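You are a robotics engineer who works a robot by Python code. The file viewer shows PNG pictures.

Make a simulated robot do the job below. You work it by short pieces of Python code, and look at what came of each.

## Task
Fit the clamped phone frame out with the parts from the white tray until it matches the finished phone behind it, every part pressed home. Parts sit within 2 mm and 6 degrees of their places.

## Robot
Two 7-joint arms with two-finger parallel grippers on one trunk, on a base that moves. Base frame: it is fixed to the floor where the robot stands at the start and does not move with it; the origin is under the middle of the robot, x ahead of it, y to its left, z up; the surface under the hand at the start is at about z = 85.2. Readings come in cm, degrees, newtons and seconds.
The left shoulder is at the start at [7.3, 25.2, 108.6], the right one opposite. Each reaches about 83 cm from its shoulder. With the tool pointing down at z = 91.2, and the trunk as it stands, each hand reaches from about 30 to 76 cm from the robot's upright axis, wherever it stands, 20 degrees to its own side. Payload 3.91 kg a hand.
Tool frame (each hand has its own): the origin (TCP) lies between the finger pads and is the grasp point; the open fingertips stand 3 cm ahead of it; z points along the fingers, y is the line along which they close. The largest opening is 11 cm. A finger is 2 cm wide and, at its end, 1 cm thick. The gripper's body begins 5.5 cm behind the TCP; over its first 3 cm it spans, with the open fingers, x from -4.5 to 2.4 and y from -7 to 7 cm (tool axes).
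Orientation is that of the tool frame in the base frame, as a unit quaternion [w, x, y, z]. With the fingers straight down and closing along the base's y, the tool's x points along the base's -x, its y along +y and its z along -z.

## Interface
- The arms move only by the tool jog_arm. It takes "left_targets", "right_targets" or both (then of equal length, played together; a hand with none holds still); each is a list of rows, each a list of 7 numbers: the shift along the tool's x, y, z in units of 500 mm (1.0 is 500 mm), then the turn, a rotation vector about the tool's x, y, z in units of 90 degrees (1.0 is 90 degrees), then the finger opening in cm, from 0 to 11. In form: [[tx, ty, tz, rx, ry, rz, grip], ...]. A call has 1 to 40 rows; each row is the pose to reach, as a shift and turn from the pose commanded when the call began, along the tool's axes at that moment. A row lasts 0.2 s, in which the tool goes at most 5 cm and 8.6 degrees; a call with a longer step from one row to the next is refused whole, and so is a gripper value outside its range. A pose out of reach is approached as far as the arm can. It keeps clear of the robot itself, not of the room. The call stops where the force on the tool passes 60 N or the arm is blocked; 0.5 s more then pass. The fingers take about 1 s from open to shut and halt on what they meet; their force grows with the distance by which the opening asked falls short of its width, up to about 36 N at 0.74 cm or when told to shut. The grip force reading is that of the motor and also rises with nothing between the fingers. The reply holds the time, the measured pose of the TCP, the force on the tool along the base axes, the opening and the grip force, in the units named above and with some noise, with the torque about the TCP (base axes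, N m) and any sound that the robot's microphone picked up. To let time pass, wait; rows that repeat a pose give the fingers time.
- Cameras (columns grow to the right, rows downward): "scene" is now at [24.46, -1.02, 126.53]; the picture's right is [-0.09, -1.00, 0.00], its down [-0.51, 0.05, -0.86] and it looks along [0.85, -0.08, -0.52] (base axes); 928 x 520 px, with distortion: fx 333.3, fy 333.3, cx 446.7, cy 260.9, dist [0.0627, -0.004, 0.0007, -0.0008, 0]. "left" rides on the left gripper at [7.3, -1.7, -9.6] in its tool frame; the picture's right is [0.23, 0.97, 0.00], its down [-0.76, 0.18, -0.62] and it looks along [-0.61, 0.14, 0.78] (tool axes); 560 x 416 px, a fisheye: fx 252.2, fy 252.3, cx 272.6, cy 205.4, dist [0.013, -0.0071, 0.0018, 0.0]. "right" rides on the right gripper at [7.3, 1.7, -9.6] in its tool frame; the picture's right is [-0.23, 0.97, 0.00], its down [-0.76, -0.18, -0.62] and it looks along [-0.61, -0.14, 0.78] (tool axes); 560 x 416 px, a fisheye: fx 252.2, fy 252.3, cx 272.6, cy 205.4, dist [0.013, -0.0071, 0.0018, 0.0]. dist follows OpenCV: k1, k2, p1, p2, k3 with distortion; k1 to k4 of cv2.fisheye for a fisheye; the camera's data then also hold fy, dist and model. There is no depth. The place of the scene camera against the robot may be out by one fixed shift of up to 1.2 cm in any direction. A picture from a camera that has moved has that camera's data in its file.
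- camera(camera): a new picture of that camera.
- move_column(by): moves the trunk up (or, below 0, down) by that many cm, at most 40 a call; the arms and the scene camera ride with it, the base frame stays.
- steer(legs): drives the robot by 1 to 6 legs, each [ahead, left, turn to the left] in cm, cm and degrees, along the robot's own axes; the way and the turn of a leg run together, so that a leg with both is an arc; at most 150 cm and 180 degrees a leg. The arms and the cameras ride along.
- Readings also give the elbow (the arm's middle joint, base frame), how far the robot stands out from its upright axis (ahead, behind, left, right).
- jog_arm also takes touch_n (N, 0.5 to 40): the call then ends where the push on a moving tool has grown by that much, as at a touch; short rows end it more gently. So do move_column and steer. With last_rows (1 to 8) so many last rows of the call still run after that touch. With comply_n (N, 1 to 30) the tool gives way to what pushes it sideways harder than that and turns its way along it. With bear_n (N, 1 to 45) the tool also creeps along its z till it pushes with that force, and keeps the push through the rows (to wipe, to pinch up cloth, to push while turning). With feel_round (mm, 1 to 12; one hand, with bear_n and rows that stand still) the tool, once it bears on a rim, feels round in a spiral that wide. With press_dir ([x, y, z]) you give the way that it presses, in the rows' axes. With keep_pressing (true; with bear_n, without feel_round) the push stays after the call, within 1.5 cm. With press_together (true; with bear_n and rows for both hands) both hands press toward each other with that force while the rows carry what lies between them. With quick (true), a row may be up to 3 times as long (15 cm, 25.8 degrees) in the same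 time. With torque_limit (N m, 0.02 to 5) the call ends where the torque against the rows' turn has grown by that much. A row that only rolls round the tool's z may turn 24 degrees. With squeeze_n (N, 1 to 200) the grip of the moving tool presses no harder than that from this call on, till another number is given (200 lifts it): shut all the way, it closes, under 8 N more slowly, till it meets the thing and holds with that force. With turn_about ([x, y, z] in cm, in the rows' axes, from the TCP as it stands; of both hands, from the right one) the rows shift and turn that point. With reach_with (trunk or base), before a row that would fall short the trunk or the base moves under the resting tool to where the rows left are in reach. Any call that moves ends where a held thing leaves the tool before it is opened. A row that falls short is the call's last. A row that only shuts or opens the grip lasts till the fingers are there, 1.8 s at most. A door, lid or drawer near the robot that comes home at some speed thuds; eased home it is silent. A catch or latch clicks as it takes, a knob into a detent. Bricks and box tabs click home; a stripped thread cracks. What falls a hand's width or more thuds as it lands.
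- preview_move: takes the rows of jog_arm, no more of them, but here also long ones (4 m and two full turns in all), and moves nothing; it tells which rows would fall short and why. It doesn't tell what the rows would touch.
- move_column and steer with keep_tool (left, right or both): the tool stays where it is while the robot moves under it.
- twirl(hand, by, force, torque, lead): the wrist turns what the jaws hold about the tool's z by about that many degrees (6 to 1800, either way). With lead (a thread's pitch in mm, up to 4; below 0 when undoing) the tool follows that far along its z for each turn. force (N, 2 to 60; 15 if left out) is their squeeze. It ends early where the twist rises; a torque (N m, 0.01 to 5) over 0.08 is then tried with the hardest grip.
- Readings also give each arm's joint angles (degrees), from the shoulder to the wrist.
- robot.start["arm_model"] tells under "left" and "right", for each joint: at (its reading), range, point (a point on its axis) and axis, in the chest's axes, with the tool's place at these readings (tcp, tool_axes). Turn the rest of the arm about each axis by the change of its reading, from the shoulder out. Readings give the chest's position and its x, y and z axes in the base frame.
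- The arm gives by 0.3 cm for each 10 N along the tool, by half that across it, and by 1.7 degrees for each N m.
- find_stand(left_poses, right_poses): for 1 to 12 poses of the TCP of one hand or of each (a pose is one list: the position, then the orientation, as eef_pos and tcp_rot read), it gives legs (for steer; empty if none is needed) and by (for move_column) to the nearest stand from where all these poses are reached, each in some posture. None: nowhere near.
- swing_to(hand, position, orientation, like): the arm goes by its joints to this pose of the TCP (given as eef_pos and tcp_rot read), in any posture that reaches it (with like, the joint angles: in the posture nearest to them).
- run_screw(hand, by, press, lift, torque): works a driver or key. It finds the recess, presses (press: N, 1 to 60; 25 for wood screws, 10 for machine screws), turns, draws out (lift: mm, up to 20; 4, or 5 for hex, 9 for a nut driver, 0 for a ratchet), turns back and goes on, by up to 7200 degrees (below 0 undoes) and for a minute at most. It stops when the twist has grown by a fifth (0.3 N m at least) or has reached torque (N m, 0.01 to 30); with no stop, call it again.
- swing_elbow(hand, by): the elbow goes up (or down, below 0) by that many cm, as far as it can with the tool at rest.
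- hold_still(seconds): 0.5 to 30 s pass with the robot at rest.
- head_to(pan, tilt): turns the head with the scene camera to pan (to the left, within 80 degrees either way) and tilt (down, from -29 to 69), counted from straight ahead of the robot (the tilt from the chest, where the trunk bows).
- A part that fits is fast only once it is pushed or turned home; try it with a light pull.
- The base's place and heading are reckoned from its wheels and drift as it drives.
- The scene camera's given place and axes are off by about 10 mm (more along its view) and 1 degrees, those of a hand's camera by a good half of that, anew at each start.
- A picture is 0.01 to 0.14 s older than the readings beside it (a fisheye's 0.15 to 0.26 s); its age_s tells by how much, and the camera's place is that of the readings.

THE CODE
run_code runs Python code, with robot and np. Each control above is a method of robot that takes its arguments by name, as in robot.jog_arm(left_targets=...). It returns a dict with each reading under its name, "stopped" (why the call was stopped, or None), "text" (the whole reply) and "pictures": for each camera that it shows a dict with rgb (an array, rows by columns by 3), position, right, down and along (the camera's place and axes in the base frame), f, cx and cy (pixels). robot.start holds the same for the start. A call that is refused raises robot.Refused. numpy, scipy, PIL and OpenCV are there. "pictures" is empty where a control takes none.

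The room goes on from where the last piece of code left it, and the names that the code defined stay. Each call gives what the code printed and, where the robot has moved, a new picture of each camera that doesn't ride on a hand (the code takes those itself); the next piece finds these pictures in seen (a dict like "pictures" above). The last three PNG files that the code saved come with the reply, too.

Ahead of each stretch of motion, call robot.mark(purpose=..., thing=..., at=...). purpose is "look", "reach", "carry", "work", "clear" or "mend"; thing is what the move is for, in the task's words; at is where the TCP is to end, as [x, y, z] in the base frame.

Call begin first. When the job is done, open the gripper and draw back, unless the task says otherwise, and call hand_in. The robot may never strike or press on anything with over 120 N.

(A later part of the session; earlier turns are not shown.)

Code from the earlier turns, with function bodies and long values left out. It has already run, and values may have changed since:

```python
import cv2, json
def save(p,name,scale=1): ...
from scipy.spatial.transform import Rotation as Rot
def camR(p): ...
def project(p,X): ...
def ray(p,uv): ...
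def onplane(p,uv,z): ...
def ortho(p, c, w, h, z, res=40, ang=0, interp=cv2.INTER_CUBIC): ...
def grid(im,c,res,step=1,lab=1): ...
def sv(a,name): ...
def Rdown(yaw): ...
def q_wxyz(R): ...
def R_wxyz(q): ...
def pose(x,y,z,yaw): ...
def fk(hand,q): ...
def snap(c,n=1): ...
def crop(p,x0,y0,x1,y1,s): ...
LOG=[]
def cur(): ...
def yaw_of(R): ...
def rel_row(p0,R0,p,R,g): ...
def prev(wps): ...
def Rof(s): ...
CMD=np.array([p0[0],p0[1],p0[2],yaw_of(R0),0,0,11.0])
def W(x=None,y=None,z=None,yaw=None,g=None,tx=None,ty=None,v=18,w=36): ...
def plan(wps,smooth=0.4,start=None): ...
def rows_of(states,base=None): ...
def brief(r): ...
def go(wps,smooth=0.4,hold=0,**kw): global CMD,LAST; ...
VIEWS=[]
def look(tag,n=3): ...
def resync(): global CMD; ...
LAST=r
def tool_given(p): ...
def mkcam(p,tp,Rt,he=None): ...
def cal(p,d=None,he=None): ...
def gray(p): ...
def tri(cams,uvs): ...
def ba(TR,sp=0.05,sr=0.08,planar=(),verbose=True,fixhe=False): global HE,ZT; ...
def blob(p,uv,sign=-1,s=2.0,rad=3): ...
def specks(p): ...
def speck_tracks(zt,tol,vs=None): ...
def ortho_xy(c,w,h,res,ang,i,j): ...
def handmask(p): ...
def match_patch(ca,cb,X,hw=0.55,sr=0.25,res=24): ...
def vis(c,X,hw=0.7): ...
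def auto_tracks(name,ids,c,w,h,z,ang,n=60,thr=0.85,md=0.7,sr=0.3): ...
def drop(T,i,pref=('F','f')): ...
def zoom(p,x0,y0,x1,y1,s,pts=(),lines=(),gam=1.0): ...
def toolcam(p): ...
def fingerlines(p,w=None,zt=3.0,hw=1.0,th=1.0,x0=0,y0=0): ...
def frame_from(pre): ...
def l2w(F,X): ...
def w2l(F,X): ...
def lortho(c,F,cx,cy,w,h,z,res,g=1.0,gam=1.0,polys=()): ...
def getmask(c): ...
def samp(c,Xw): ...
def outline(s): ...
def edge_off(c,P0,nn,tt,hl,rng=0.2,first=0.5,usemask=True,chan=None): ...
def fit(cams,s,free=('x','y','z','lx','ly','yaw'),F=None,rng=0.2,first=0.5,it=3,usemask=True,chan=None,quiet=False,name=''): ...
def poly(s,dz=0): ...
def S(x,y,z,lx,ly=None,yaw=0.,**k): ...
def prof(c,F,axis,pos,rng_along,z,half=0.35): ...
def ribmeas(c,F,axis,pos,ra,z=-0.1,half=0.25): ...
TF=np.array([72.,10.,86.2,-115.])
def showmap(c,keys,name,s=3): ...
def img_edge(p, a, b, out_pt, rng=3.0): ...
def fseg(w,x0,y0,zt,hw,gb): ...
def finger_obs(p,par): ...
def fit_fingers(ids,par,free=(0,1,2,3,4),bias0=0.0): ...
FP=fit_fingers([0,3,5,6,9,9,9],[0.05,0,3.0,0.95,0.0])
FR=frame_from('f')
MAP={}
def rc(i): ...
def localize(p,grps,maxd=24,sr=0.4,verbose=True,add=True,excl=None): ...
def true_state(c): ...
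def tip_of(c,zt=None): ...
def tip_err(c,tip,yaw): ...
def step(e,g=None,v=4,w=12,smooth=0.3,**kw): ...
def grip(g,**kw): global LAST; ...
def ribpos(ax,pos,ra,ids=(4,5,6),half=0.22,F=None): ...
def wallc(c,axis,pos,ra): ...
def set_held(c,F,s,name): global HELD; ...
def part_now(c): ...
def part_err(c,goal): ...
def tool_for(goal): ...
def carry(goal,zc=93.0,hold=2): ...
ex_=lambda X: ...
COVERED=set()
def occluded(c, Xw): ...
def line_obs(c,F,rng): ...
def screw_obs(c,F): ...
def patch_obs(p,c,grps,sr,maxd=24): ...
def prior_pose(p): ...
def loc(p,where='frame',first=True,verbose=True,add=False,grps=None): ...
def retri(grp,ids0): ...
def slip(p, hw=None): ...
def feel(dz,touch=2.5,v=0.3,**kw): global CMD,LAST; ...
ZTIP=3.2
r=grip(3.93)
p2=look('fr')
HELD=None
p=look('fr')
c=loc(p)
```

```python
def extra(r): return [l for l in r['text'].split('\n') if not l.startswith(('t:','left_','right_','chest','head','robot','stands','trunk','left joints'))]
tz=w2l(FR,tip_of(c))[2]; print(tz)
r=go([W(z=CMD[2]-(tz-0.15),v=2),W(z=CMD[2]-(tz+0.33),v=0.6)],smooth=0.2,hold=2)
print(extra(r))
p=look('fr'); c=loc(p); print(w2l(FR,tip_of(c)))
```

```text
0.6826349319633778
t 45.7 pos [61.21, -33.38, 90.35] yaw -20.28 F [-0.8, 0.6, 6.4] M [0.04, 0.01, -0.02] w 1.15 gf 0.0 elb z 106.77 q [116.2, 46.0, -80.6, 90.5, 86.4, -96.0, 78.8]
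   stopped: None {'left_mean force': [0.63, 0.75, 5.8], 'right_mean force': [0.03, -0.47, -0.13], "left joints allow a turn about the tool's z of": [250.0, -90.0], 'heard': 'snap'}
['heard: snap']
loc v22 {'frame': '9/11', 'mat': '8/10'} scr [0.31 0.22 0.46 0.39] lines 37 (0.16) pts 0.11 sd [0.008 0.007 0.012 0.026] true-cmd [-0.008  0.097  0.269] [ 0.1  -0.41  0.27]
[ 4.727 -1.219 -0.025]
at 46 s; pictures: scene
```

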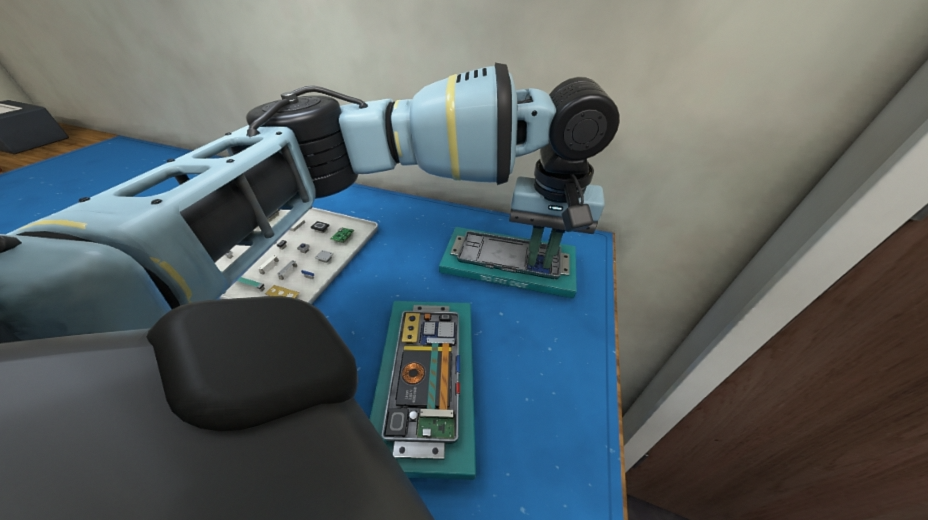

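```python
mbw=l2w(TF,[-0.83,5.44,0.07])
for k,m in MAP.items():
    if m['grp']=='tray' and np.abs(w2l(TF,m['X'])[:2]-[-0.83,5.44]).max()<2.4: m['dead']=True
tc=[cal(VIEWS[i]) for i in (7,8,9,10)]
tin=dict(shL=S(10.1,-0.62,0.17,2.2,2.0),shS=S(-11.95,-1.47,0.15,1.8,1.4),stripe=S(-6.07,5.15,0.37,0.56,5.72),coil=S(-3.07,-0.85,0.05,2.5,kind='c'),coilin=S(-3.07,-0.85,0.05,1.0,kind='c'),
 spkring=S(4.6,6.05,0.42,1.77,1.27),spk=S(4.6,6.05,0.42,2.6,2.0),earring=S(1.65,-0.45,0.35,0.67,1.0),ear=S(1.65,-0.45,0.35,0.8,1.5),sb=S(9.65,5.37,0.07,2.5,3.7),usb=S(8.7,6.35,0.3,0.64,0.79),
 cam1=S(5.65,-0.02,0.38,1.4,1.4),lens1=S(5.65,-0.02,0.5,0.8,kind='c'),cam2=S(-7.7,-1.45,0.38,1.1,1.1),lens2=S(-7.7,-1.45,0.5,0.65,kind='c'),cam3=S(-4.55,-5.5,0.38,0.9,0.9),
 orange=S(-8.2,-5.5,0.35,0.7,0.7),vib=S(-0.9,-5.5,0.3,0.8,kind='c'),brG=S(6.55,-5.3,0.3,0.73,3.45),brW=S(2.9,-5.3,0.3,0.73,3.45),blue=S(10.35,-5.15,0.35,2.2,0.3),red=S(-12,-5.47,0.35,1.2,0.3))
TP={}
for k,s in tin.items():
    TP[k]=fit(tc,s,free=('x','y','z','lx','ly') if k in('orange','cam3','red','usb') else ('x','y','z','lx','ly','yaw'),F=TF,name=k,rng=0.2,first=0.9 if k in('earring','spkring','lens1','lens2') else 0.5)
a=[lortho(cc,TF,0,-0.5,18,28,0.2,46,g=0,polys=[poly(s) for s in TP.values()],gam=0.9) for cc in tc[:2]]
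sv(np.hstack(a),'v.png')
```

```text
shL      x 10.110 y -0.545 z 0.073 lx 2.266 ly 1.728 yaw 1.58 rms 0.075 n 54
shS      x -11.940 y -1.559 z 0.028 lx 1.936 ly 1.291 yaw -6.63 rms 0.069 n 40
stripe   x -6.001 y 4.970 z 0.396 lx 0.594 ly 5.760 yaw -0.55 rms 0.017 n 41
coil     x -3.038 y -0.856 z 0.098 lx 2.536 ly 2.500 yaw 0.00 rms 0.048 n 48
coilin   x -3.060 y -0.842 z 0.047 lx 1.063 ly 1.000 yaw 0.00 rms 0.016 n 48
spkring  x 4.660 y 6.003 z 0.427 lx 1.759 ly 1.583 yaw 0.07 rms 0.008 n 20
spk      x 4.661 y 6.151 z 0.216 lx 2.640 ly 1.601 yaw -0.24 rms 0.029 n 32
earring  x 1.744 y -0.460 z 0.427 lx 0.708 ly 1.216 yaw -1.80 rms 0.033 n 28
ear      x 1.721 y -0.472 z 0.493 lx 0.679 ly 1.217 yaw -4.19 rms 0.028 n 28
sb       x 9.614 y 5.333 z 0.108 lx 2.568 ly 3.543 yaw -0.93 rms 0.037 n 60
usb      x 8.681 y 6.377 z 0.314 lx 0.683 ly 1.167 yaw 0.00 rms 0.023 n 24
cam1     x 5.547 y -0.142 z 0.469 lx 1.131 ly 1.339 yaw -0.31 rms 0.056 n 30
lens1    x 5.677 y -0.109 z 0.575 lx 0.817 ly 0.800 yaw 0.00 rms 0.032 n 48
cam2     x -7.689 y -1.496 z 0.423 lx 0.954 ly 1.102 yaw 0.69 rms 0.055 n 32
lens2    x -7.653 y -1.481 z 0.565 lx 0.693 ly 0.650 yaw 0.00 rms 0.057 n 48
cam3     x -4.607 y -5.415 z 0.370 lx 0.714 ly 0.801 yaw 0.00 rms 0.056 n 23
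orange   x -8.100 y -5.452 z 0.480 lx 0.603 ly 0.673 yaw 0.00 rms 0.034 n 32
vib      x -0.939 y -5.540 z 0.400 lx 0.738 ly 0.800 yaw 0.00 rms 0.039 n 24
brG      x 6.618 y -5.201 z 0.465 lx 0.656 ly 3.100 yaw -0.32 rms 0.034 n 30
brW      x 3.053 y -5.261 z 0.468 lx 0.705 ly 2.938 yaw -0.56 rms 0.005 n 32
blue     x 10.355 y -5.121 z 0.417 lx 2.114 ly 0.260 yaw -0.20 rms 0.030 n 20
red      x -11.955 y -5.435 z 0.366 lx 1.036 ly 0.290 yaw 0.00 rms 0.029 n 24
at 46 s; pictures: v.png
```

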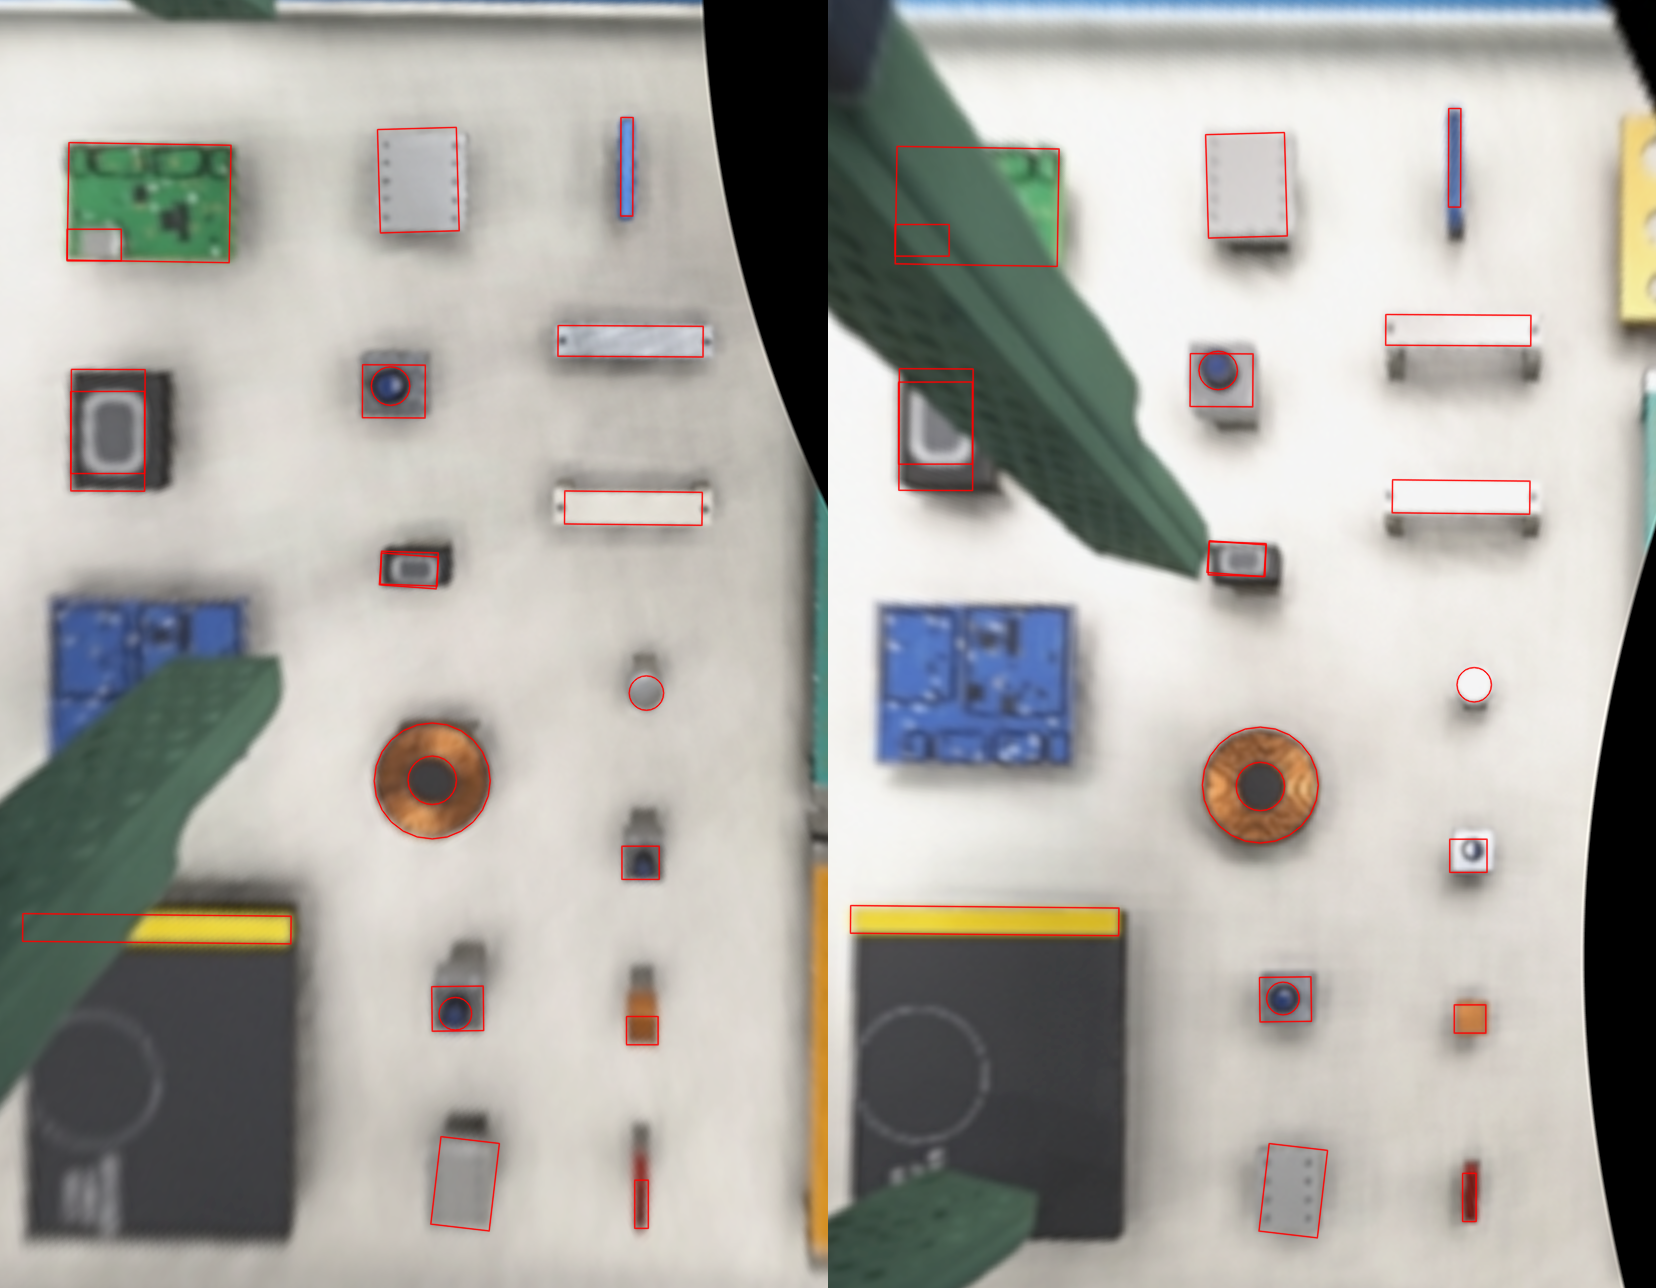

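```python
def _sub(P,n=3):
    P=np.asarray(P,float); Q=np.roll(P,-1,0); return np.concatenate([P+(Q-P)*t for t in np.arange(n)/n],1).reshape(-1,3)
def faces(prims,cp):
    # prims: ('b',cx,cy,z0,z1,lx,ly,label) box, ('c',cx,cy,z0,z1,d,label) cylinder (z0==z1: decal); painter's order as listed
    out=[]
    for pr in prims:
        lab=pr[-1]
        if pr[0]=='b':
            _,x,y,z0,z1,lx,ly,_=pr; x0,x1,y0,y1=x-lx/2,x+lx/2,y-ly/2,y+ly/2
            if z1>z0:
                if cp[0]>x1: out.append((lab+'+x',[(x1,y0,z0),(x1,y1,z0),(x1,y1,z1),(x1,y0,z1)]))
                if cp[0]<x0: out.append((lab+'-x',[(x0,y0,z0),(x0,y1,z0),(x0,y1,z1),(x0,y0,z1)]))
                if cp[1]>y1: out.append((lab+'+y',[(x0,y1,z0),(x1,y1,z0),(x1,y1,z1),(x0,y1,z1)]))
                if cp[1]<y0: out.append((lab+'-y',[(x0,y0,z0),(x1,y0,z0),(x1,y0,z1),(x0,y0,z1)]))
            out.append((lab,[(x0,y0,z1),(x1,y0,z1),(x1,y1,z1),(x0,y1,z1)]))
        elif pr[0]=='rr':
            _,x,y,z,lx,ly,r,_=pr; P=[]
            for k,(sx,sy) in enumerate(((1,1),(-1,1),(-1,-1),(1,-1))):
                for t in np.linspace(k*np.pi/2,(k+1)*np.pi/2,5): P.append((x+sx*(lx/2-r)+r*np.cos(t),y+sy*(ly/2-r)+r*np.sin(t),z))
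            out.append((lab,P))
        else:
            _,x,y,z0,z1,d,_=pr; t=np.linspace(0,2*np.pi,24,endpoint=False); ring=lambda z:np.c_[x+d/2*np.cos(t),y+d/2*np.sin(t),np.full(24,z)]
            if z1>z0: out.append((lab+'s',np.r_[ring(z0),ring(z1)]))
            out.append((lab,ring(z1)))
    return out
SS=8
def render(c,F,prims,roi):
    x0,y0,x1,y1=roi; lab=np.zeros(((y1-y0)*SS,(x1-x0)*SS),np.uint8); names={}
    for nm,P in faces(prims,w2l(F,c['position'])):
        P=np.array(P,float); uv=project(c,l2w(F,_sub(P) if len(P)==4 else P)); q=(((uv-[x0,y0]+0.5)*SS-0.5)*64).round().astype(np.int32)
        if len(P)>30: q=cv2.convexHull(q)
        cv2.fillPoly(lab,[q.reshape(-1,2)],names.setdefault(nm,len(names)+1),cv2.LINE_8,6)
    return {nm:cv2.resize((lab==k).astype(np.float32),(x1-x0,y1-y0),interpolation=cv2.INTER_AREA) for nm,k in names.items()}
BLUR=1.05; GAM=1.0
def rfit(cams,model,par,free,F0=None,margin=6,name='',show=None,sig={},it=8,quiet=False,usemask=True):
    F0=TF if F0 is None else F0; par=dict(par)
    def getF(q): return np.r_[l2w(F0,[q['x'],q['y'],0]),F0[3]+q['yaw']]
    data=[]
    for c in cams:
        P=np.concatenate([np.array(P,float) for _,P in faces(model(par),np.zeros(3))]); uv=project(c,l2w(getF(par),P))
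        x0,y0=np.floor(uv.min(0)).astype(int)-margin; x1,y1=np.ceil(uv.max(0)).astype(int)+margin
        x0=max(x0,0); y0=max(y0,0); x1=min(x1,560); y1=min(y1,416)
        if x1-x0<10 or y1-y0<10: continue
        m=getmask(c)[y0:y1,x0:x1]>0 if usemask else np.ones((y1-y0,x1-x0),bool)
        if m.mean()<0.45: continue
        data.append((c,(x0,y0,x1,y1),m,255*(c['rgb'][y0:y1,x0:x1]/255.)**GAM))
    def one(q,d,full=False):
        c,roi,m,I=d; L=render(c,getF(q),model(q),roi); sil=np.clip(sum(L.values()),0,1); h,w=sil.shape
        yy,xx=np.mgrid[0:h,0:w]; xx=(xx-w/2)/w; yy=(yy-h/2)/h; bl=lambda a,s=BLUR: cv2.GaussianBlur(a,(0,0),s,borderType=cv2.BORDER_REPLICATE)
        bg=1-sil; B=[bl(bg)]+[bl(bg)*t for t in (xx,yy)]
        for s_ in (3.,7.):
            sh=bl(sil,s_); B+=[bl((bg*sh).astype(np.float32))*t for t in (1,xx,yy)]
        big=max(L,key=lambda k:L[k].sum()); B+=[bl(L[big])*xx,bl(L[big])*yy]
        keys=[k for k in L if k!='bg']; nb=len(B); B+=[bl(L[k]) for k in keys]
        if 'bg' in L: B.append(bl(L['bg']))
        A=np.stack([b[m] for b in B],1); Y=I[m]; mu=np.zeros((A.shape[1],3)); mu[nb:]=Y.mean(0)*0.7
        lam=np.r_[1e-4,[1e-3]*2,[3e-3]*6,[1e-2]*2,[0.02]*(A.shape[1]-nb)]
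        co=mu+np.linalg.solve(A.T@A+np.diag(lam),A.T@(Y-A@mu))
        if full: return np.stack(B,-1)@co
        return (A@co-Y).ravel()
    x0_=np.array([par[k] for k in free],float); st=np.array([0.3 if k=='yaw' else 0.015 for k in free]); sg=np.array([sig.get(k,3. if k=='yaw' else 0.3) for k in free])
    def res(x): q=dict(par); q.update(zip(free,x)); return np.concatenate([one(q,d) for d in data])
    x=x0_.copy()
    for n in range(it):
        r=res(x); sc=max(3,2*np.median(np.abs(r))); w=1/np.sqrt(1+(r/(3*sc))**2)/(sc*4)
        J=np.stack([(res(x+np.eye(len(x))[k]*st[k])-res(x-np.eye(len(x))[k]*st[k]))/(2*st[k]) for k in range(len(x))],1)*w[:,None]
        H=J.T@J+np.diag(1/sg**2); dx=-np.linalg.solve(H,J.T@(r*w)+(x-x0_)/sg**2); dx*=min(1,6/np.abs(dx/st).max()); x+=dx
        if np.abs(dx/st).max()<0.15: break
    par.update(zip(free,map(float,x))); sd=np.sqrt(np.diag(np.linalg.inv(H))); par['rms']=float(np.sqrt(np.mean(res(x)**2)))
    if not quiet: print('%-6s'%name,' '.join('%s %.3f(%d)'%(k,par[k],s_*1000) for k,s_ in zip(free,sd)),'rms %.1f'%par['rms'],'nv',len(data))
    if show is not None:
        row=[]
        for d in data[-4:]:
            a=np.hstack([d[3],one(par,d,True)*d[2][...,None]]); a=255*(np.clip(a,0,255)/255)**(1/GAM); k=150/a.shape[0]
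            row.append(cv2.resize(a.astype(np.uint8),(int(a.shape[1]*k),150),interpolation=cv2.INTER_CUBIC))
        show.append(np.hstack(row))
    return par
def sheet(rows,name='v.png'):
    w=max(r.shape[1] for r in rows); sv(np.vstack([np.pad(r,((0,2),(0,w-r.shape[1]),(0,0))) for r in rows]),name)
ZP=-0.045; ZF=-0.85
def post(q): return [('b',0,0,ZF,ZP,q['px'],q['py'],'post')]
def m_box(q): return post(q)+[('b',0,0,ZP,q['z'],q['lx'],q['ly'],'p')]
def m_shield(q):
    n=q['n']; return m_box(q)+[('c',(k-(n-1)/2)*q['pitch'],s*q['dy'],q['z'],q['z'],0.11,'dot') for k in range(n) for s in(-1,1)]
import time; t0=time.time(); rows=[]
TPAR={}
q=dict(x=10.1,y=-0.62,yaw=-0.55,z=0.15,lx=2.2,ly=2.0,px=1.6,py=1.4,n=5,pitch=0.4,dy=0.75)
for GAM,BLUR in ((1.0,1.05),(2.2,1.05),(1.0,1.35),(1.0,0.85)):
    TPAR['shL']=rfit(tc,m_shield,q,('x','y','z','lx','ly','px','py','dy'),name='shL',show=rows)
print(time.time()-t0); sheet(rows)
```

```text
shL    x 10.083(3) y -0.613(2) z 0.147(5) lx 2.231(6) ly 1.936(5) px 1.700(7) py 1.580(9) dy 0.749(4) rms 7.0 nv 4
shL    x 10.066(4) y -0.626(2) z 0.185(5) lx 2.219(7) ly 1.965(6) px 1.663(11) py 1.619(17) dy 0.746(3) rms 9.5 nv 4
shL    x 10.089(4) y -0.596(3) z 0.118(6) lx 2.277(7) ly 1.964(8) px 1.682(10) py 1.593(13) dy 0.752(6) rms 6.8 nv 4
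shL    x 10.087(3) y -0.618(2) z 0.150(4) lx 2.192(5) ly 1.930(5) px 1.711(8) py 1.575(6) dy 0.748(3) rms 7.1 nv 4
5.663163423538208
at 46 s; pictures: v.png
```

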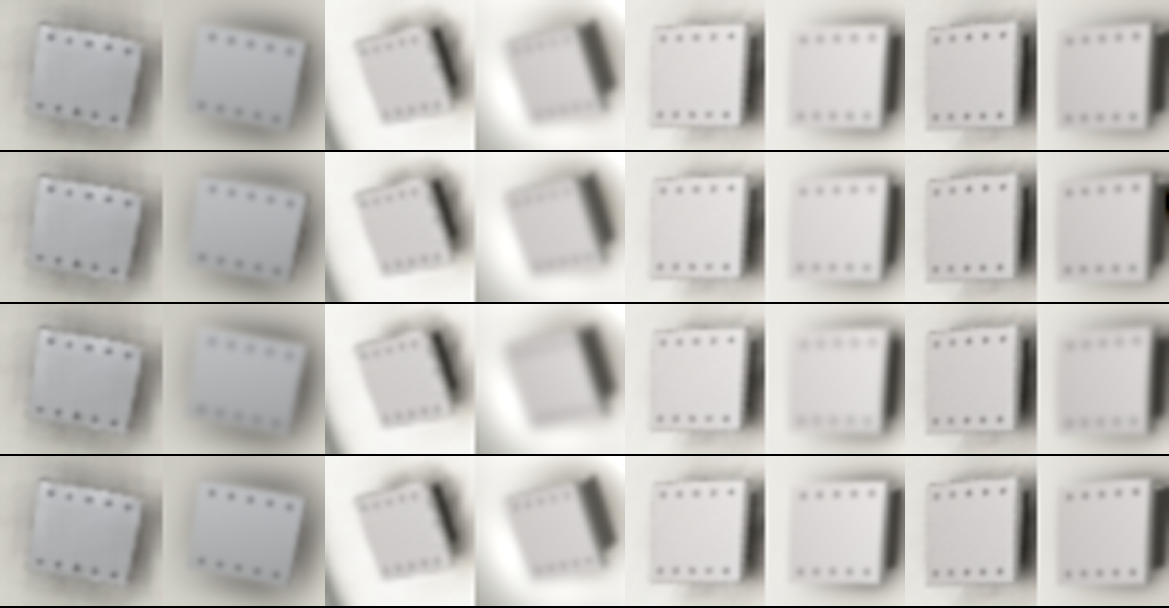

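```python
GAM,BLUR=1.0,0.9; rows=[]
def m_cam(q): return m_box(q)+[('c',0,0,q['z'],q['zl'],q['dl'],'barrel'),('c',0,0,q['zl'],q['zl'],q['dl']*0.6,'lens')]
def m_spk(q): return m_box(q)+[('rr',0,0,q['z'],q['rx'],q['ry'],q['rr'],'ring'),('rr',0,0,q['z'],q['rx']-2*q['rw'],q['ry']-2*q['rw'],q['rr']*0.6,'mesh')]
def m_cyl(q): return post(q)+[('c',0,0,ZP,q['z'],q['lx'],'p')]
def m_coil(q): return m_cyl(q)+[('c',0,0,q['z'],q['z'],q['di'],'hole')]
def m_bat(q): return m_box(q)+[('b',q['lx']/2-q['sw']/2,0,q['z'],q['z'],q['sw'],q['ly'],'stripe')]
def m_sb(q): return m_box(q)+[('b',q['ux'],q['uy'],q['z'],q['uz'],0.65,0.8,'usb')]
def m_br(q):
    L=[('b',0,s*q['pd'],ZF,ZP,q['px'],q['py'],'post%d'%s) for s in (1,-1)]+[('b',0,s*(q['ly']/2-q['lw']/2),ZP,q['z']-q['t'],q['lx'],q['lw'],'leg%d'%s) for s in (1,-1)]
    return L+[('b',0,0,q['z']-q['t'],q['z'],q['lx'],q['ly'],'p')]+[('c',0,s*q['dy'],q['z'],q['z'],0.17,'dot') for s in (1,-1)]
MOD=dict(shL=m_shield,shS=m_shield,cam1=m_cam,cam2=m_cam,cam3=m_cam,spk=m_spk,ear=m_spk,orange=m_box,vib=m_cyl,coil=m_coil,bat=m_bat,sb=m_sb,blue=m_box,red=m_box,brG=m_br,brW=m_br)
def Q(x,y,z,lx,ly,**k): return dict(dict(x=x,y=y,z=z,lx=lx,ly=ly,yaw=-0.55,px=lx*0.75,py=ly*0.75),**k)
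B_=('x','y','z','lx','ly','px','py')
jobs=dict(shS=(Q(-11.95,-1.47,0.15,1.8,1.4,n=4,pitch=0.4,dy=0.45),B_),
 cam1=(Q(5.68,-0.1,0.37,1.4,1.4,zl=0.55,dl=0.8),B_+('zl','dl')),cam2=(Q(-7.66,-1.47,0.37,1.1,1.1,zl=0.55,dl=0.66),B_+('zl','dl')),cam3=(Q(-4.5,-5.48,0.37,0.9,0.9,zl=0.55,dl=0.55),B_+('zl','dl')),
 spk=(Q(4.66,5.92,0.42,2.6,2.0,rx=1.77,ry=1.27,rr=0.4,rw=0.15),B_+('rx','ry')),ear=(Q(1.72,-0.55,0.34,0.8,1.5,rx=0.6,ry=1.0,rr=0.2,rw=0.14),B_+('rx','ry')),
 orange=(Q(-8.1,-5.45,0.34,0.7,0.7),B_),vib=(Q(-0.94,-5.54,0.31,0.8,0.8,px=0.55,py=0.55),('x','y','z','lx','px','py')),
 coil=(Q(-3.06,-0.85,0.05,2.5,2.5,di=1.05,px=1.8,py=1.8),('x','y','z','lx','di')))
for k,(q,fr) in jobs.items(): TPAR[k]=rfit(tc,MOD[k],q,fr,name=k,show=rows)
sheet(rows)
```

```text
shS    x -11.889(7) y -1.457(4) z 0.152(12) lx 1.733(13) ly 1.411(11) px 0.845(28) py 1.026(21) rms 5.0 nv 4
cam1   x 5.688(3) y -0.098(2) z 0.423(8) lx 1.387(7) ly 1.357(8) px 1.313(15) py 1.070(13) zl 0.638(11) dl 0.762(4) rms 8.2 nv 4
cam2   x -7.685(5) y -1.480(3) z 0.395(11) lx 0.995(10) ly 1.089(8) px 0.412(26) py 0.731(20) zl 0.584(16) dl 0.624(11) rms 6.0 nv 4
cam3   x -4.527(3) y -5.508(2) z 0.342(11) lx 0.920(7) ly 0.890(8) px 0.427(15) py 0.569(29) zl 0.611(24) dl 0.464(10) rms 8.8 nv 4
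spk    x 4.661(1) y 5.873(2) z 0.412(4) lx 2.507(5) ly 1.894(4) px 1.941(54) py 1.164(22) rx 1.740(4) ry 1.256(3) rms 5.9 nv 3
ear    x 1.712(2) y -0.561(2) z 0.372(9) lx 0.773(5) ly 1.424(6) px 0.521(37) py 1.111(43) rx 0.592(6) ry 1.012(7) rms 8.3 nv 4
orange x -8.118(7) y -5.464(5) z 0.425(14) lx 0.649(12) ly 0.652(8) px 0.106(49) py 0.385(37) rms 6.8 nv 4
vib    x -0.995(8) y -5.505(6) z 0.154(20) lx 0.622(14) px 0.507(27) py 0.527(32) rms 5.3 nv 2
coil   x -3.076(3) y -0.828(3) z 0.017(8) lx 2.594(5) di 1.074(9) rms 13.4 nv 4
at 46 s; pictures: v.png
```

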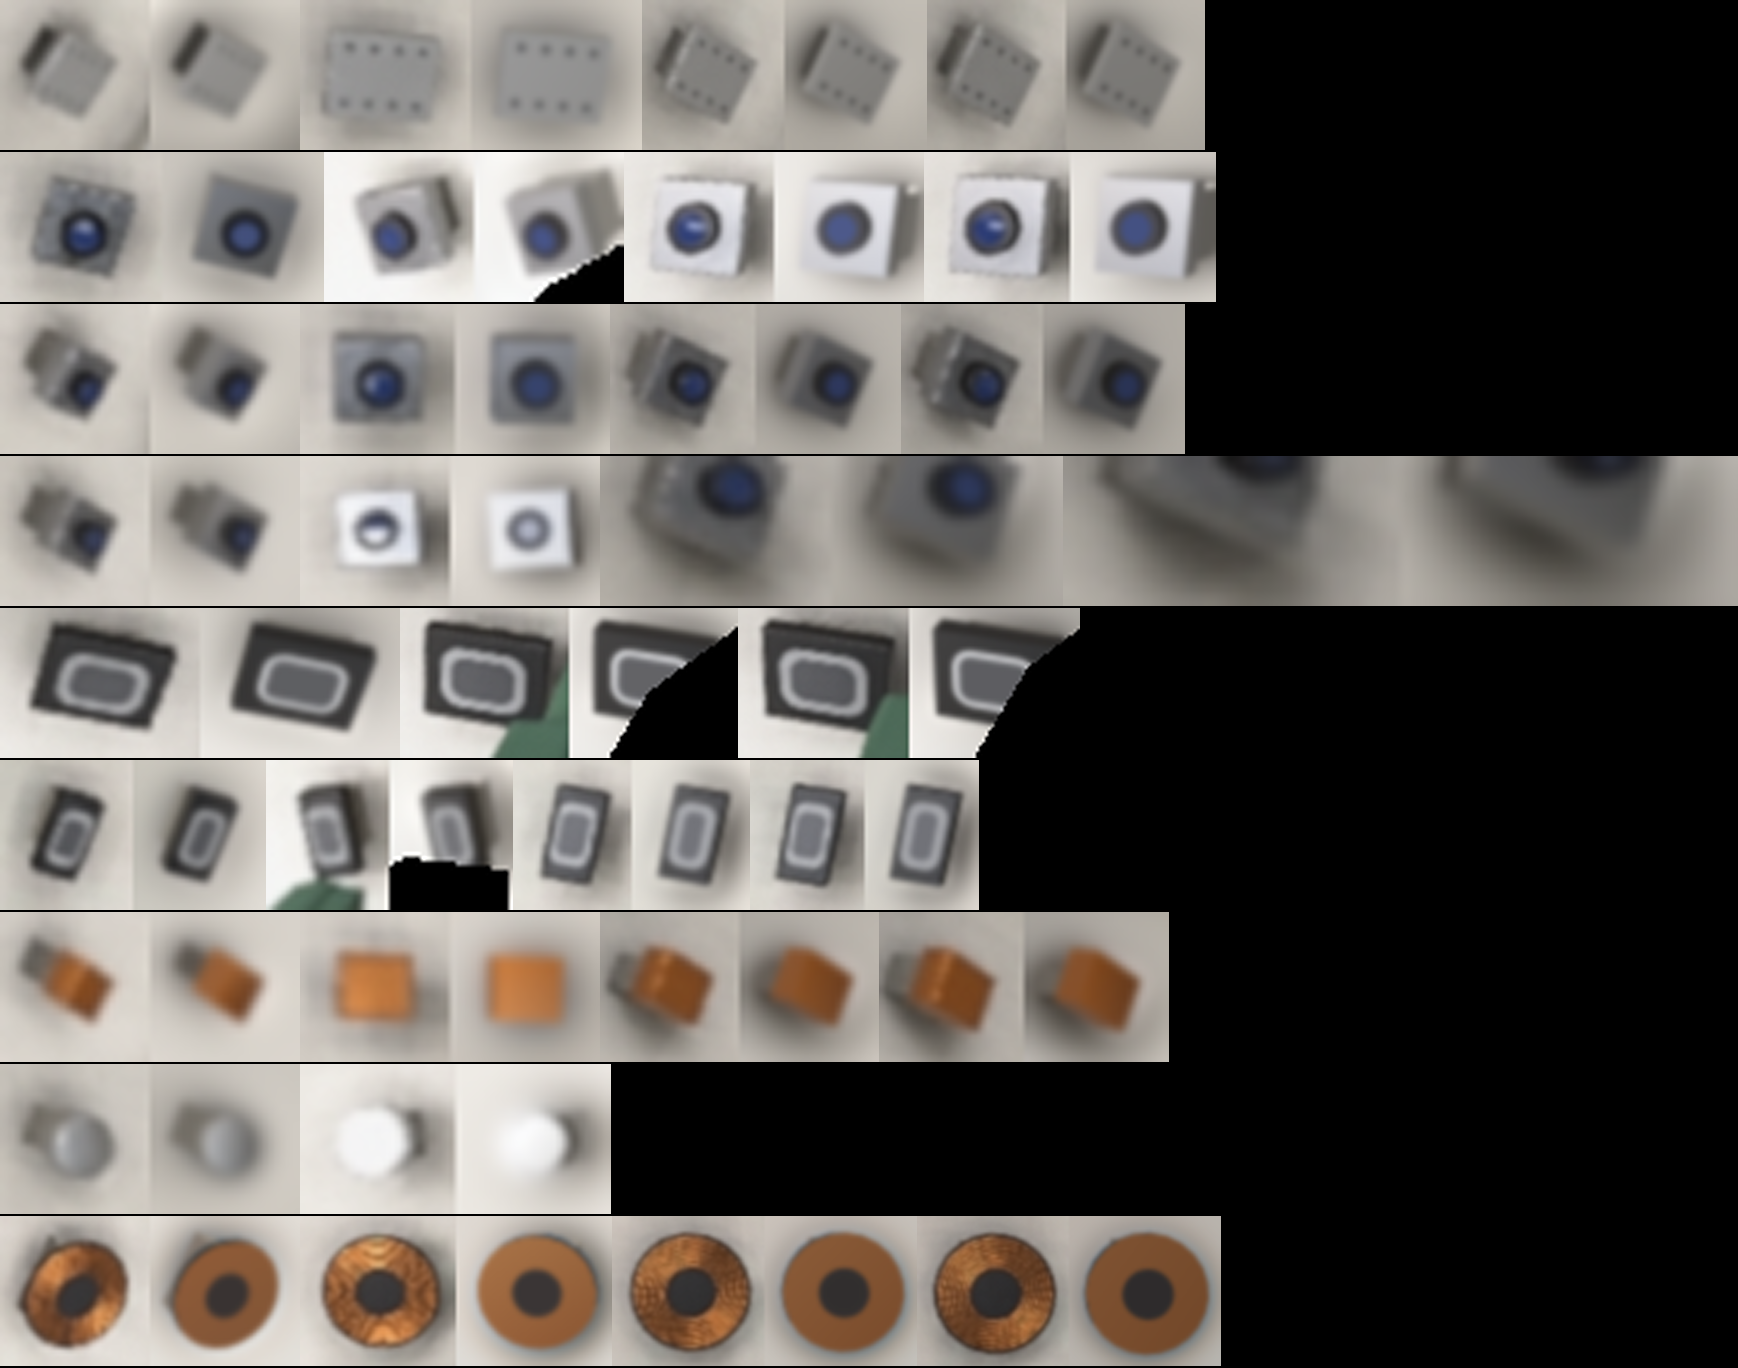

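```python
OFF_T=np.array([-0.16,0.14,0.0]); OFF_F=np.array([0.0,0.13,-0.05])
DIMS=dict(shL=(2.22,2.0),shS=(1.8,1.4),cam1=(1.4,1.4),cam2=(1.1,1.1),cam3=(0.9,0.9),spk=(2.55,1.95),ear=(0.8,1.47),orange=(0.7,0.7),vib=(0.8,0.8),coil=(2.6,2.6))
TV=[7,8,9,10]   # tray views
def brief(r):
    ex=[l[:110] for l in extra(r)]
    print('t',r['t'],'F',r.get('left_mean force',r['left_wrist_force']),'w',r['left_width'],'gf',r['left_grip_force'],'elb %.0f'%r['left_elbow'][2],ex or '')
def grip_target(name,rel,depth,xoff=0.,gy=0.):
    # rel: tool yaw minus part yaw; xoff: the part's middle lies that far along the tool's +x (toward the camera) from the finger middle
    q=TPAR[name]; yaw=TF[3]+q['yaw']+rel; R=Rdown(yaw)
    return l2w(TF,[q['x'],q['y'],q['z']-depth])-R.apply([xoff,gy,0]),yaw
def cmd_for(tip,yaw,off): return np.r_[np.array(tip)-Rdown(yaw).apply([FP[0],FP[1],ZTIP])-off,yaw]
def travel(t,g,zc=93.0,hold=3,lift=1.4,g_after=True,**kw):
    d=t[:2]-CMD[:2]; L=np.linalg.norm(d); u=d/L; z1=min(CMD[2]+lift,zc)
    return go([W(z=z1,v=6),W(CMD[0]+u[0]*2.5,CMD[1]+u[1]*2.5,zc,v=14),W(t[0]-u[0]*2.5,t[1]-u[1]*2.5,zc,t[3],g=g,v=20,w=38),W(t[0],t[1],t[2]+0.5,v=9),W(z=t[2],v=4)],hold=hold,**kw)
PK={}
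def hover_pick(name,rel,depth,xoff=0.,gap=0.8,up=1.0,refit=('x','y','z'),thing=None):
    global HELD
    HELD=None; width=DIMS[name][0 if abs(rel)==90 else 1]
    PK.update(name=name,rel=rel,depth=depth,xoff=xoff,width=width,thing=thing)
    tip,yaw=grip_target(name,rel,depth,xoff); t=cmd_for(tip,yaw,OFF_T)
    robot.mark(purpose="reach",thing=thing,at=[float(v) for v in t[:3]])
    t[2]+=depth+up; travel(t,width+gap,squeeze_n=200)
    p=look('tr'); c=loc(p,'tray',add=True); TV.append(p['id']); refit_part(name,refit); return c
def best_views(name,n=5):
    q=TPAR[name]; X=l2w(TF,[q['x'],q['y'],q['z']]); L=[]
    for i in TV:
        c=cal(VIEWS[i])
        if vis(c,X,0.2) or i==TV[-1]:
            v=X-c['position']; L.append((np.linalg.norm(v)-(9 if i==TV[-1] else 0),i,v/np.linalg.norm(v)))
    L.sort(key=lambda a:a[0]); out=[]
    for d,i,v in L:
        if d<22.5 and all(v@u<np.cos(np.radians(6)) for _,u in out): out.append((i,v))
    return [i for i,_ in out[:n]][::-1]
def refit_part(name,free):
    ids=best_views(name); rows=[]; old=dict(TPAR[name])
    TPAR[name]=rfit([cal(VIEWS[i]) for i in ids],MOD[name],TPAR[name],free,name=name+str(ids),show=rows,sig=dict(z=0.03)); PK['rows']=rows
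def handmask(p):
    m=np.zeros((416,560),np.uint8); cv2.circle(m,(273,205),278,1,-1)
    cv2.fillPoly(m,[np.array([(0,200),(60,205),(85,218),(200,243),(300,260),(432,265),(440,300),(560,330),(560,416),(0,416)],np.int32)],0)
    c=mkcam(p,np.zeros(3),Rot.identity()); w=p['width']/2
    for s in (-1,1):
        for prof_ in (((-0.1,3.33),(1.25,3.33),(1.3,1.0),(-0.1,1.0)),((-0.1,1.3),(1.95,1.3),(2.3,-5.5),(-0.1,-5.5))):
            pts=[(x+FP[0],s*(w+y)+FP[1],z) for x in (-1.13,1.13) for y,z in prof_]
            cv2.fillConvexPoly(m,cv2.convexHull(project(c,np.array(pts)).round().astype(np.int32)),0)
    return m
for V in VIEWS: V.pop('mask',None)
def descend_pick(tolz=0.05,tol=0.1):
    c=cal(VIEWS[-1]); tip,yaw=grip_target(PK['name'],PK['rel'],PK['depth'],PK['xoff'])
    e=tip_err(c,tip,yaw); step(e,v=3,hold=2)
    for n in range(3):
        p=look('tr'); c=loc(p,'tray',verbose=False); e=tip_err(c,tip,yaw); print('grip err',e)
        if abs(e[2])<tolz and np.abs(e[:2]).max()<tol and abs(e[3])<0.8 or n==2: break
        step(e,v=1.5,hold=2)
    return c
def close_pick(sq=5):
    global HELD,LAST
    name=PK['name']; r=robot.jog_arm(left_targets=[[0,0,0,0,0,0,0.0]]*3,squeeze_n=sq); LAST=r; LOG.append(r); CMD[6]=0; brief(r)
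    q=TPAR[name]; lx,ly=DIMS[name]
    for k,m in MAP.items():
        d=np.abs(w2l(TF,m['X'])[:2]-[q['x'],q['y']])
        if m['grp']=='tray' and d[0]<lx/2+0.55 and d[1]<ly/2+0.55: m['dead']=True
    p=look('tr'); c=loc(p,'tray',verbose=False); rows=PK['rows']
    q2=rfit([c],MOD[name],q,('x','y','yaw'),name='closed',show=rows)
    set_held(c,TF,dict(q,lx=lx,ly=ly),name); HELD['w']=r['left_width']; HELD['pt0']=HELD['pt'].copy(); HELD['pt'][1]=FP[1]; HELD['dyaw']=-float(PK['rel']); HELD['q2']=q2
    HELD['seen']=c['Rt'].inv().apply(l2w(TF,[q2['x'],q2['y'],q2['z']])-c['tp']); print('seen in hand',HELD['seen'],'depth %.3f'%(ZTIP-HELD['pt'][2]))
    sheet([zoom(p,205,120,325,200,6,gam=0.8)]+rows); return c
TPAR['shL']=rfit(tc,m_shield,dict(TPAR['shL']),('x','y','z'),name='shL')
c=hover_pick('shL',90,0.15,thing="large shield")
print(TPAR['shL']); sheet([zoom(VIEWS[-1],175,100,355,220,5,gam=0.8)]+PK['rows'])
```

```text
shL    x 10.085(2) y -0.620(2) z 0.154(4) rms 7.1 nv 4
t 49.6 F [0.02, 0.02, -0.2] w 2.94 gf 0.1 elb 109 
loc v23 {'tray': '13/15', 'mat': '8/9'} scr [] lines 0 (0.00) pts 0.21 sd [0.013 0.01  0.008 0.035] true-cmd [-0.16   0.246  0.114] [0.05 0.19 0.  ]
shL[7, 10, 23] x 10.079(2) y -0.618(3) z 0.156(5) rms 6.6 nv 3
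{'x': 10.079454222966163, 'y': -0.6178815182672028, 'yaw': -0.55, 'z': 0.15589357642241333, 'lx': 2.1918562812267983, 'ly': 1.9295421341465848, 'px': 1.7112296214165412, 'py': 1.5749866603406295, 'n': 5, 'pitch': 0.4, 'dy': 0.7482096425746779, 'rms': 6.593439614453369}
at 50 s; pictures: scene, v.png
```

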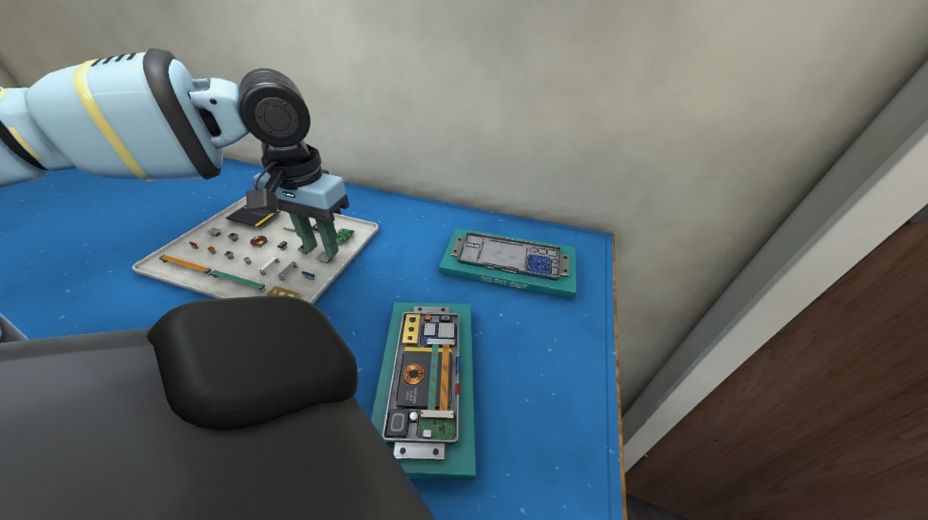

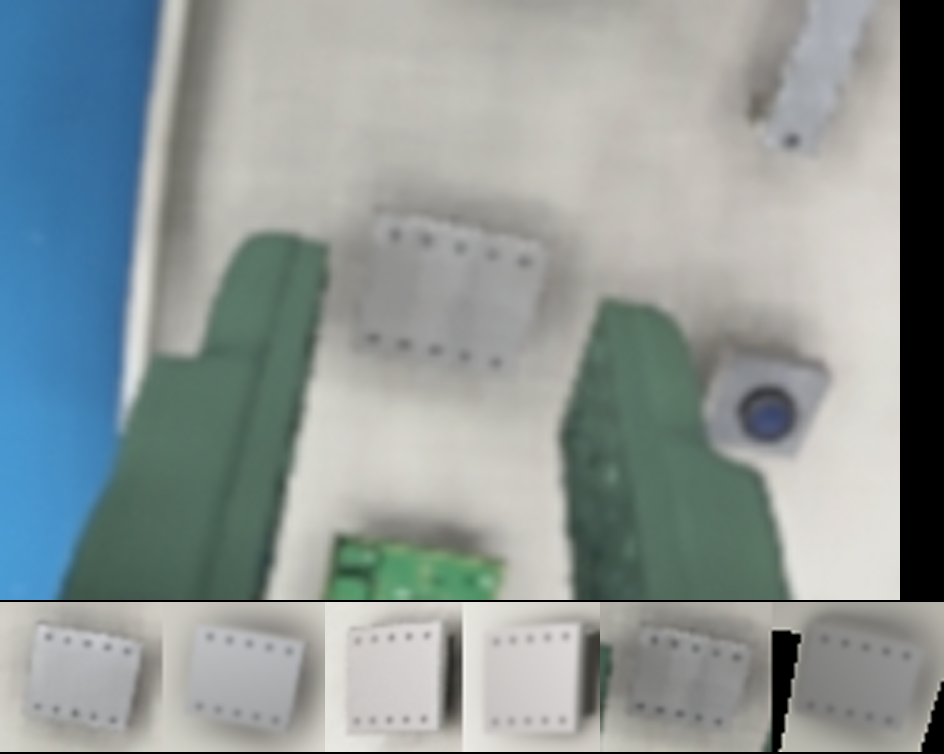

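```python
NEWK=[0]
def grow(p,ids,grp,F,cx,cy,w,h,zs,valid=None,n=150):
    c=cal(p); cams={i:cal(VIEWS[i]) for i in ids if i!=p['id']}; added=0
    have=[m['X'] for m in MAP.values() if not m.get('dead') and p['id'] in m['obs']]
    hv=np.array([project(c,X) for X in have]).reshape(-1,2)
    cw=l2w(F,[cx,cy,zs[0]]); O=cv2.cvtColor(ortho(c,cw[:2],w,h,cw[2],20,F[3]),cv2.COLOR_RGB2GRAY)
    pts=cv2.goodFeaturesToTrack(O,n,0.01,12,blockSize=7)
    for (j_,i_) in pts[:,0]:
        X0=np.r_[ortho_xy(cw[:2],w,h,20,F[3],i_,j_),cw[2]]; u=project(c,X0)
        if not vis(c,X0,0.55) or occluded(c,X0) or (len(hv) and np.linalg.norm(hv-u,axis=1).min()<7): continue
        best=None
        for z in zs:
            X=onplane(c,u,F[2]+z)[0]; v=X-c['position']; v/=np.linalg.norm(v); t={p['id']:u}; angs=[]
            for i,ci in cams.items():
                w_=X-ci['position']; a=np.degrees(np.arccos(w_@v/np.linalg.norm(w_)))
                if a>45 or np.linalg.norm(w_)>24 or not vis(ci,X,0.55) or (valid and not valid(i,X)): continue
                Y,s=match_patch(c,ci,X,hw=0.45,sr=0.22)
                if s>0.88: t[i]=project(ci,Y); angs.append(a)
            if len(t)>=2 and max(angs)>12 and (best is None or len(t)>len(best)): best=t
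        if best is None: continue
        cs=[c if i==p['id'] else cams[i] for i in best]; X=tri(cs,list(best.values())); e=[np.linalg.norm(project(ci,X)-uv) for ci,uv in zip(cs,best.values())]
        if max(e)<(0.25 if len(best)>2 else 0.12):
            NEWK[0]+=1; MAP['N%d'%NEWK[0]]=dict(X=X,obs=best,grp=grp); hv=np.vstack([hv,u]); added+=1
    return added
def grow_specks(p,ids):
    c=cal(p); n=0; XM=np.array([m['X'] for m in MAP.values() if m['grp']=='mat'])
    for s in specks(p):
        X=onplane(c,s[:2],ZT)[0]
        if s[2]>4 and np.linalg.norm(X-c['position'])<22 and np.linalg.norm(XM-X,axis=1).min()>0.6 and vis(c,X,0.55):
            NEWK[0]+=1; MAP['N%d'%NEWK[0]]=dict(X=X,obs={p['id']:s[:2]},grp='mat'); n+=1
    return n
GONE={'mb':(11,-0.83,5.44,3.6,4.3)}
def tray_valid(i,X):
    x=w2l(TF,X)
    return not any(i<=v and abs(x[0]-cx)<lx/2+0.7 and abs(x[1]-cy)<ly/2+0.7 for v,cx,cy,lx,ly in GONE.values())
def grow_tray(p): print('grew',grow(p,TV,'tray',TF,0,0,25,31,(0.25,-0.4),tray_valid),grow_specks(p,TV))
grow_tray(VIEWS[-1])
c=descend_pick()
c=close_pick(); GONE['shL']=(c['id'],TPAR['shL']['x'],TPAR['shL']['y'])+DIMS['shL']
```

```text
grew 10 0
t 50.9 F [-0.24, -0.12, 0.45] w 2.94 gf 0.0 elb 109 
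grip err [-0.067  0.046  0.091 -0.031]
t 52.2 F [-0.34, -0.13, -0.04] w 2.94 gf 0.0 elb 109 
grip err [ 0.033  0.068  0.039 -0.026]
t 53.5 F [-0.13, 0.22, -0.22] w 2.16 gf 6.8 elb 109 
closed x 9.997(15) y -0.641(6) yaw -1.374(488) rms 7.7 nv 1
held shL [0.038 0.099 3.076] dyaw -90.04
seen in hand [0.062 0.181 3.076] depth 0.124
at 54 s; pictures: scene, v.png
```

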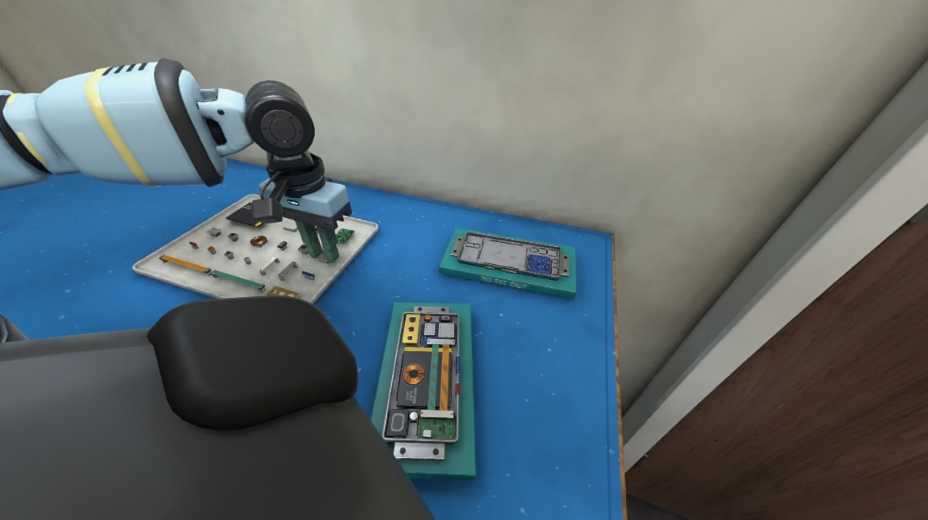

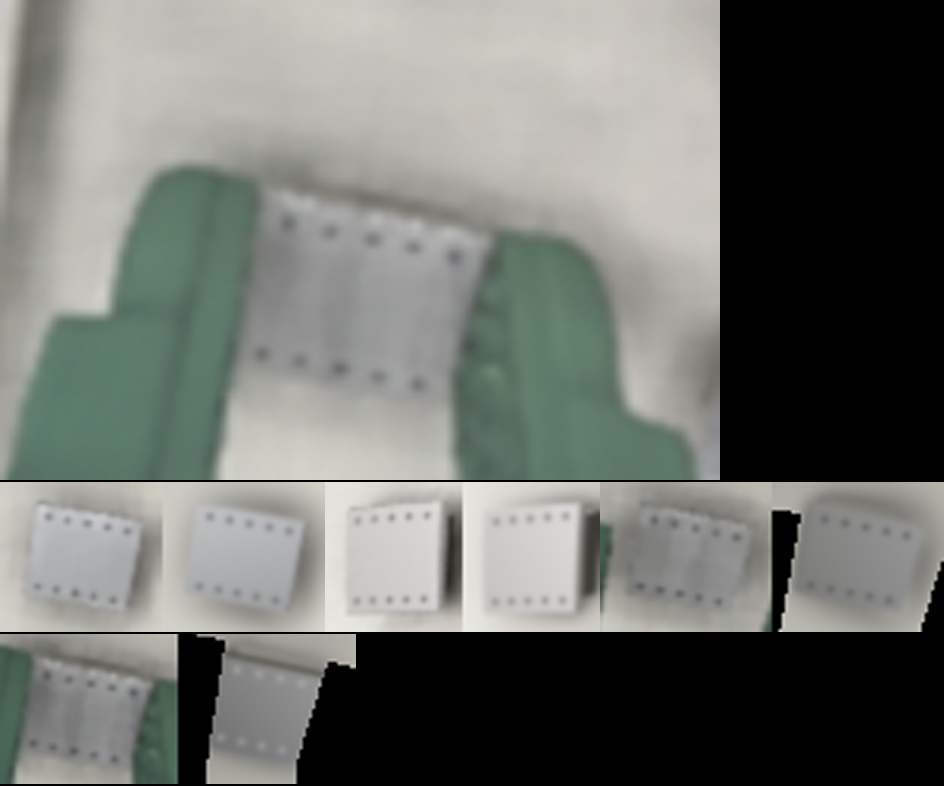

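```python
def held_F(c):
    Xw=c['tp']+c['Rt'].apply(HELD['pt']); return np.r_[Xw[:2],Xw[2]-HELD['s']['z'],yaw_of(c['Rt'])+HELD['dyaw']]
def held_overlay(c,s=8,box=(215,120,325,200),extra_=()):
    F=held_F(c); Ls=[]
    for nm,P in faces(MOD[HELD['name']](HELD['s']),w2l(F,c['position'])):
        if nm.startswith('post'): continue
        uv=project(c,l2w(F,np.array(P,float)))
        if len(P)>30: uv=cv2.convexHull(uv.astype(np.float32))[:,0]
        Ls.append((np.vstack([uv,uv[:1]]),(255,0,0)))
    Ls+=[(project(c,l2w(FR,P)),(255,255,0)) for P in extra_]
    return zoom(c,*box,s,lines=Ls,gam=0.8)
PLC={}
def hover_place(goal,tipz,thing,up=0.75):
    # goal: x,y,seat top z,yaw ; tipz: height of the fingertips at the release (frame z)
    depth=ZTIP-HELD['pt'][2]; ztop=max(tipz+depth,goal[2]+0.01); PLC.update(goal=goal,rel=[goal[0],goal[1],ztop,goal[3]],thing=thing)
    t=tool_for(PLC['rel']); t[:3]-=OFF_F; robot.mark(purpose="carry",thing=thing,at=[float(v) for v in t[:3]])
    thick=HELD['s']['z']-ZP; t[2]+=max(up,0.62+max(thick,depth)-ztop)
    travel(t,None,lift=1.2); print('release top z %.2f, drop %.2f'%(ztop,ztop-goal[2]))
    p=look('fr'); c=loc(p,add=True); part_err(c,PLC['rel']); return c
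def seat_poly(z=None):
    g=PLC['goal']; s=HELD['s'] if HELD else PLC['s']; return poly(S(g[0],g[1],g[2] if z is None else z,s['lx'],s['ly'],kind=s.get('kind','r')))
COVERED|={'mbL','mbB'}
for k,m in MAP.items():
    d=np.abs(w2l(FR,m['X'])[:2]-[4.756,-1.16])
    if m['grp']=='frame' and d[0]<1.8+0.55 and d[1]<2.15+0.55: m['dead']=True
c=hover_place([5.265,-2.135,0.16,0],0.03,"large shield"); slip(VIEWS[-1])
sv(held_overlay(c,10,extra_=[seat_poly(-0.03)]),'v.png')
```

```text
t 57.0 F [-0.43, 0.11, -0.08] w 2.16 gf 7.2 elb 107 
release top z 0.17, drop 0.01
loc v27 {'frame': '10/12', 'mat': '8/10'} scr [0.44 0.5 ] lines 31 (0.14) pts 0.20 sd [0.011 0.011 0.015 0.039] true-cmd [-0.075  0.103  0.022] [-0.02 -0.14 -0.15]
part at [ 5.315 -2.188  0.992 -0.154] err [-0.05   0.053 -0.822  0.154] tip z 0.868 tilt [-0.03 -0.14]
slip [-0.001 -0.011 -0.   ] ncc 0.86
at 57 s; pictures: scene, v.png
```

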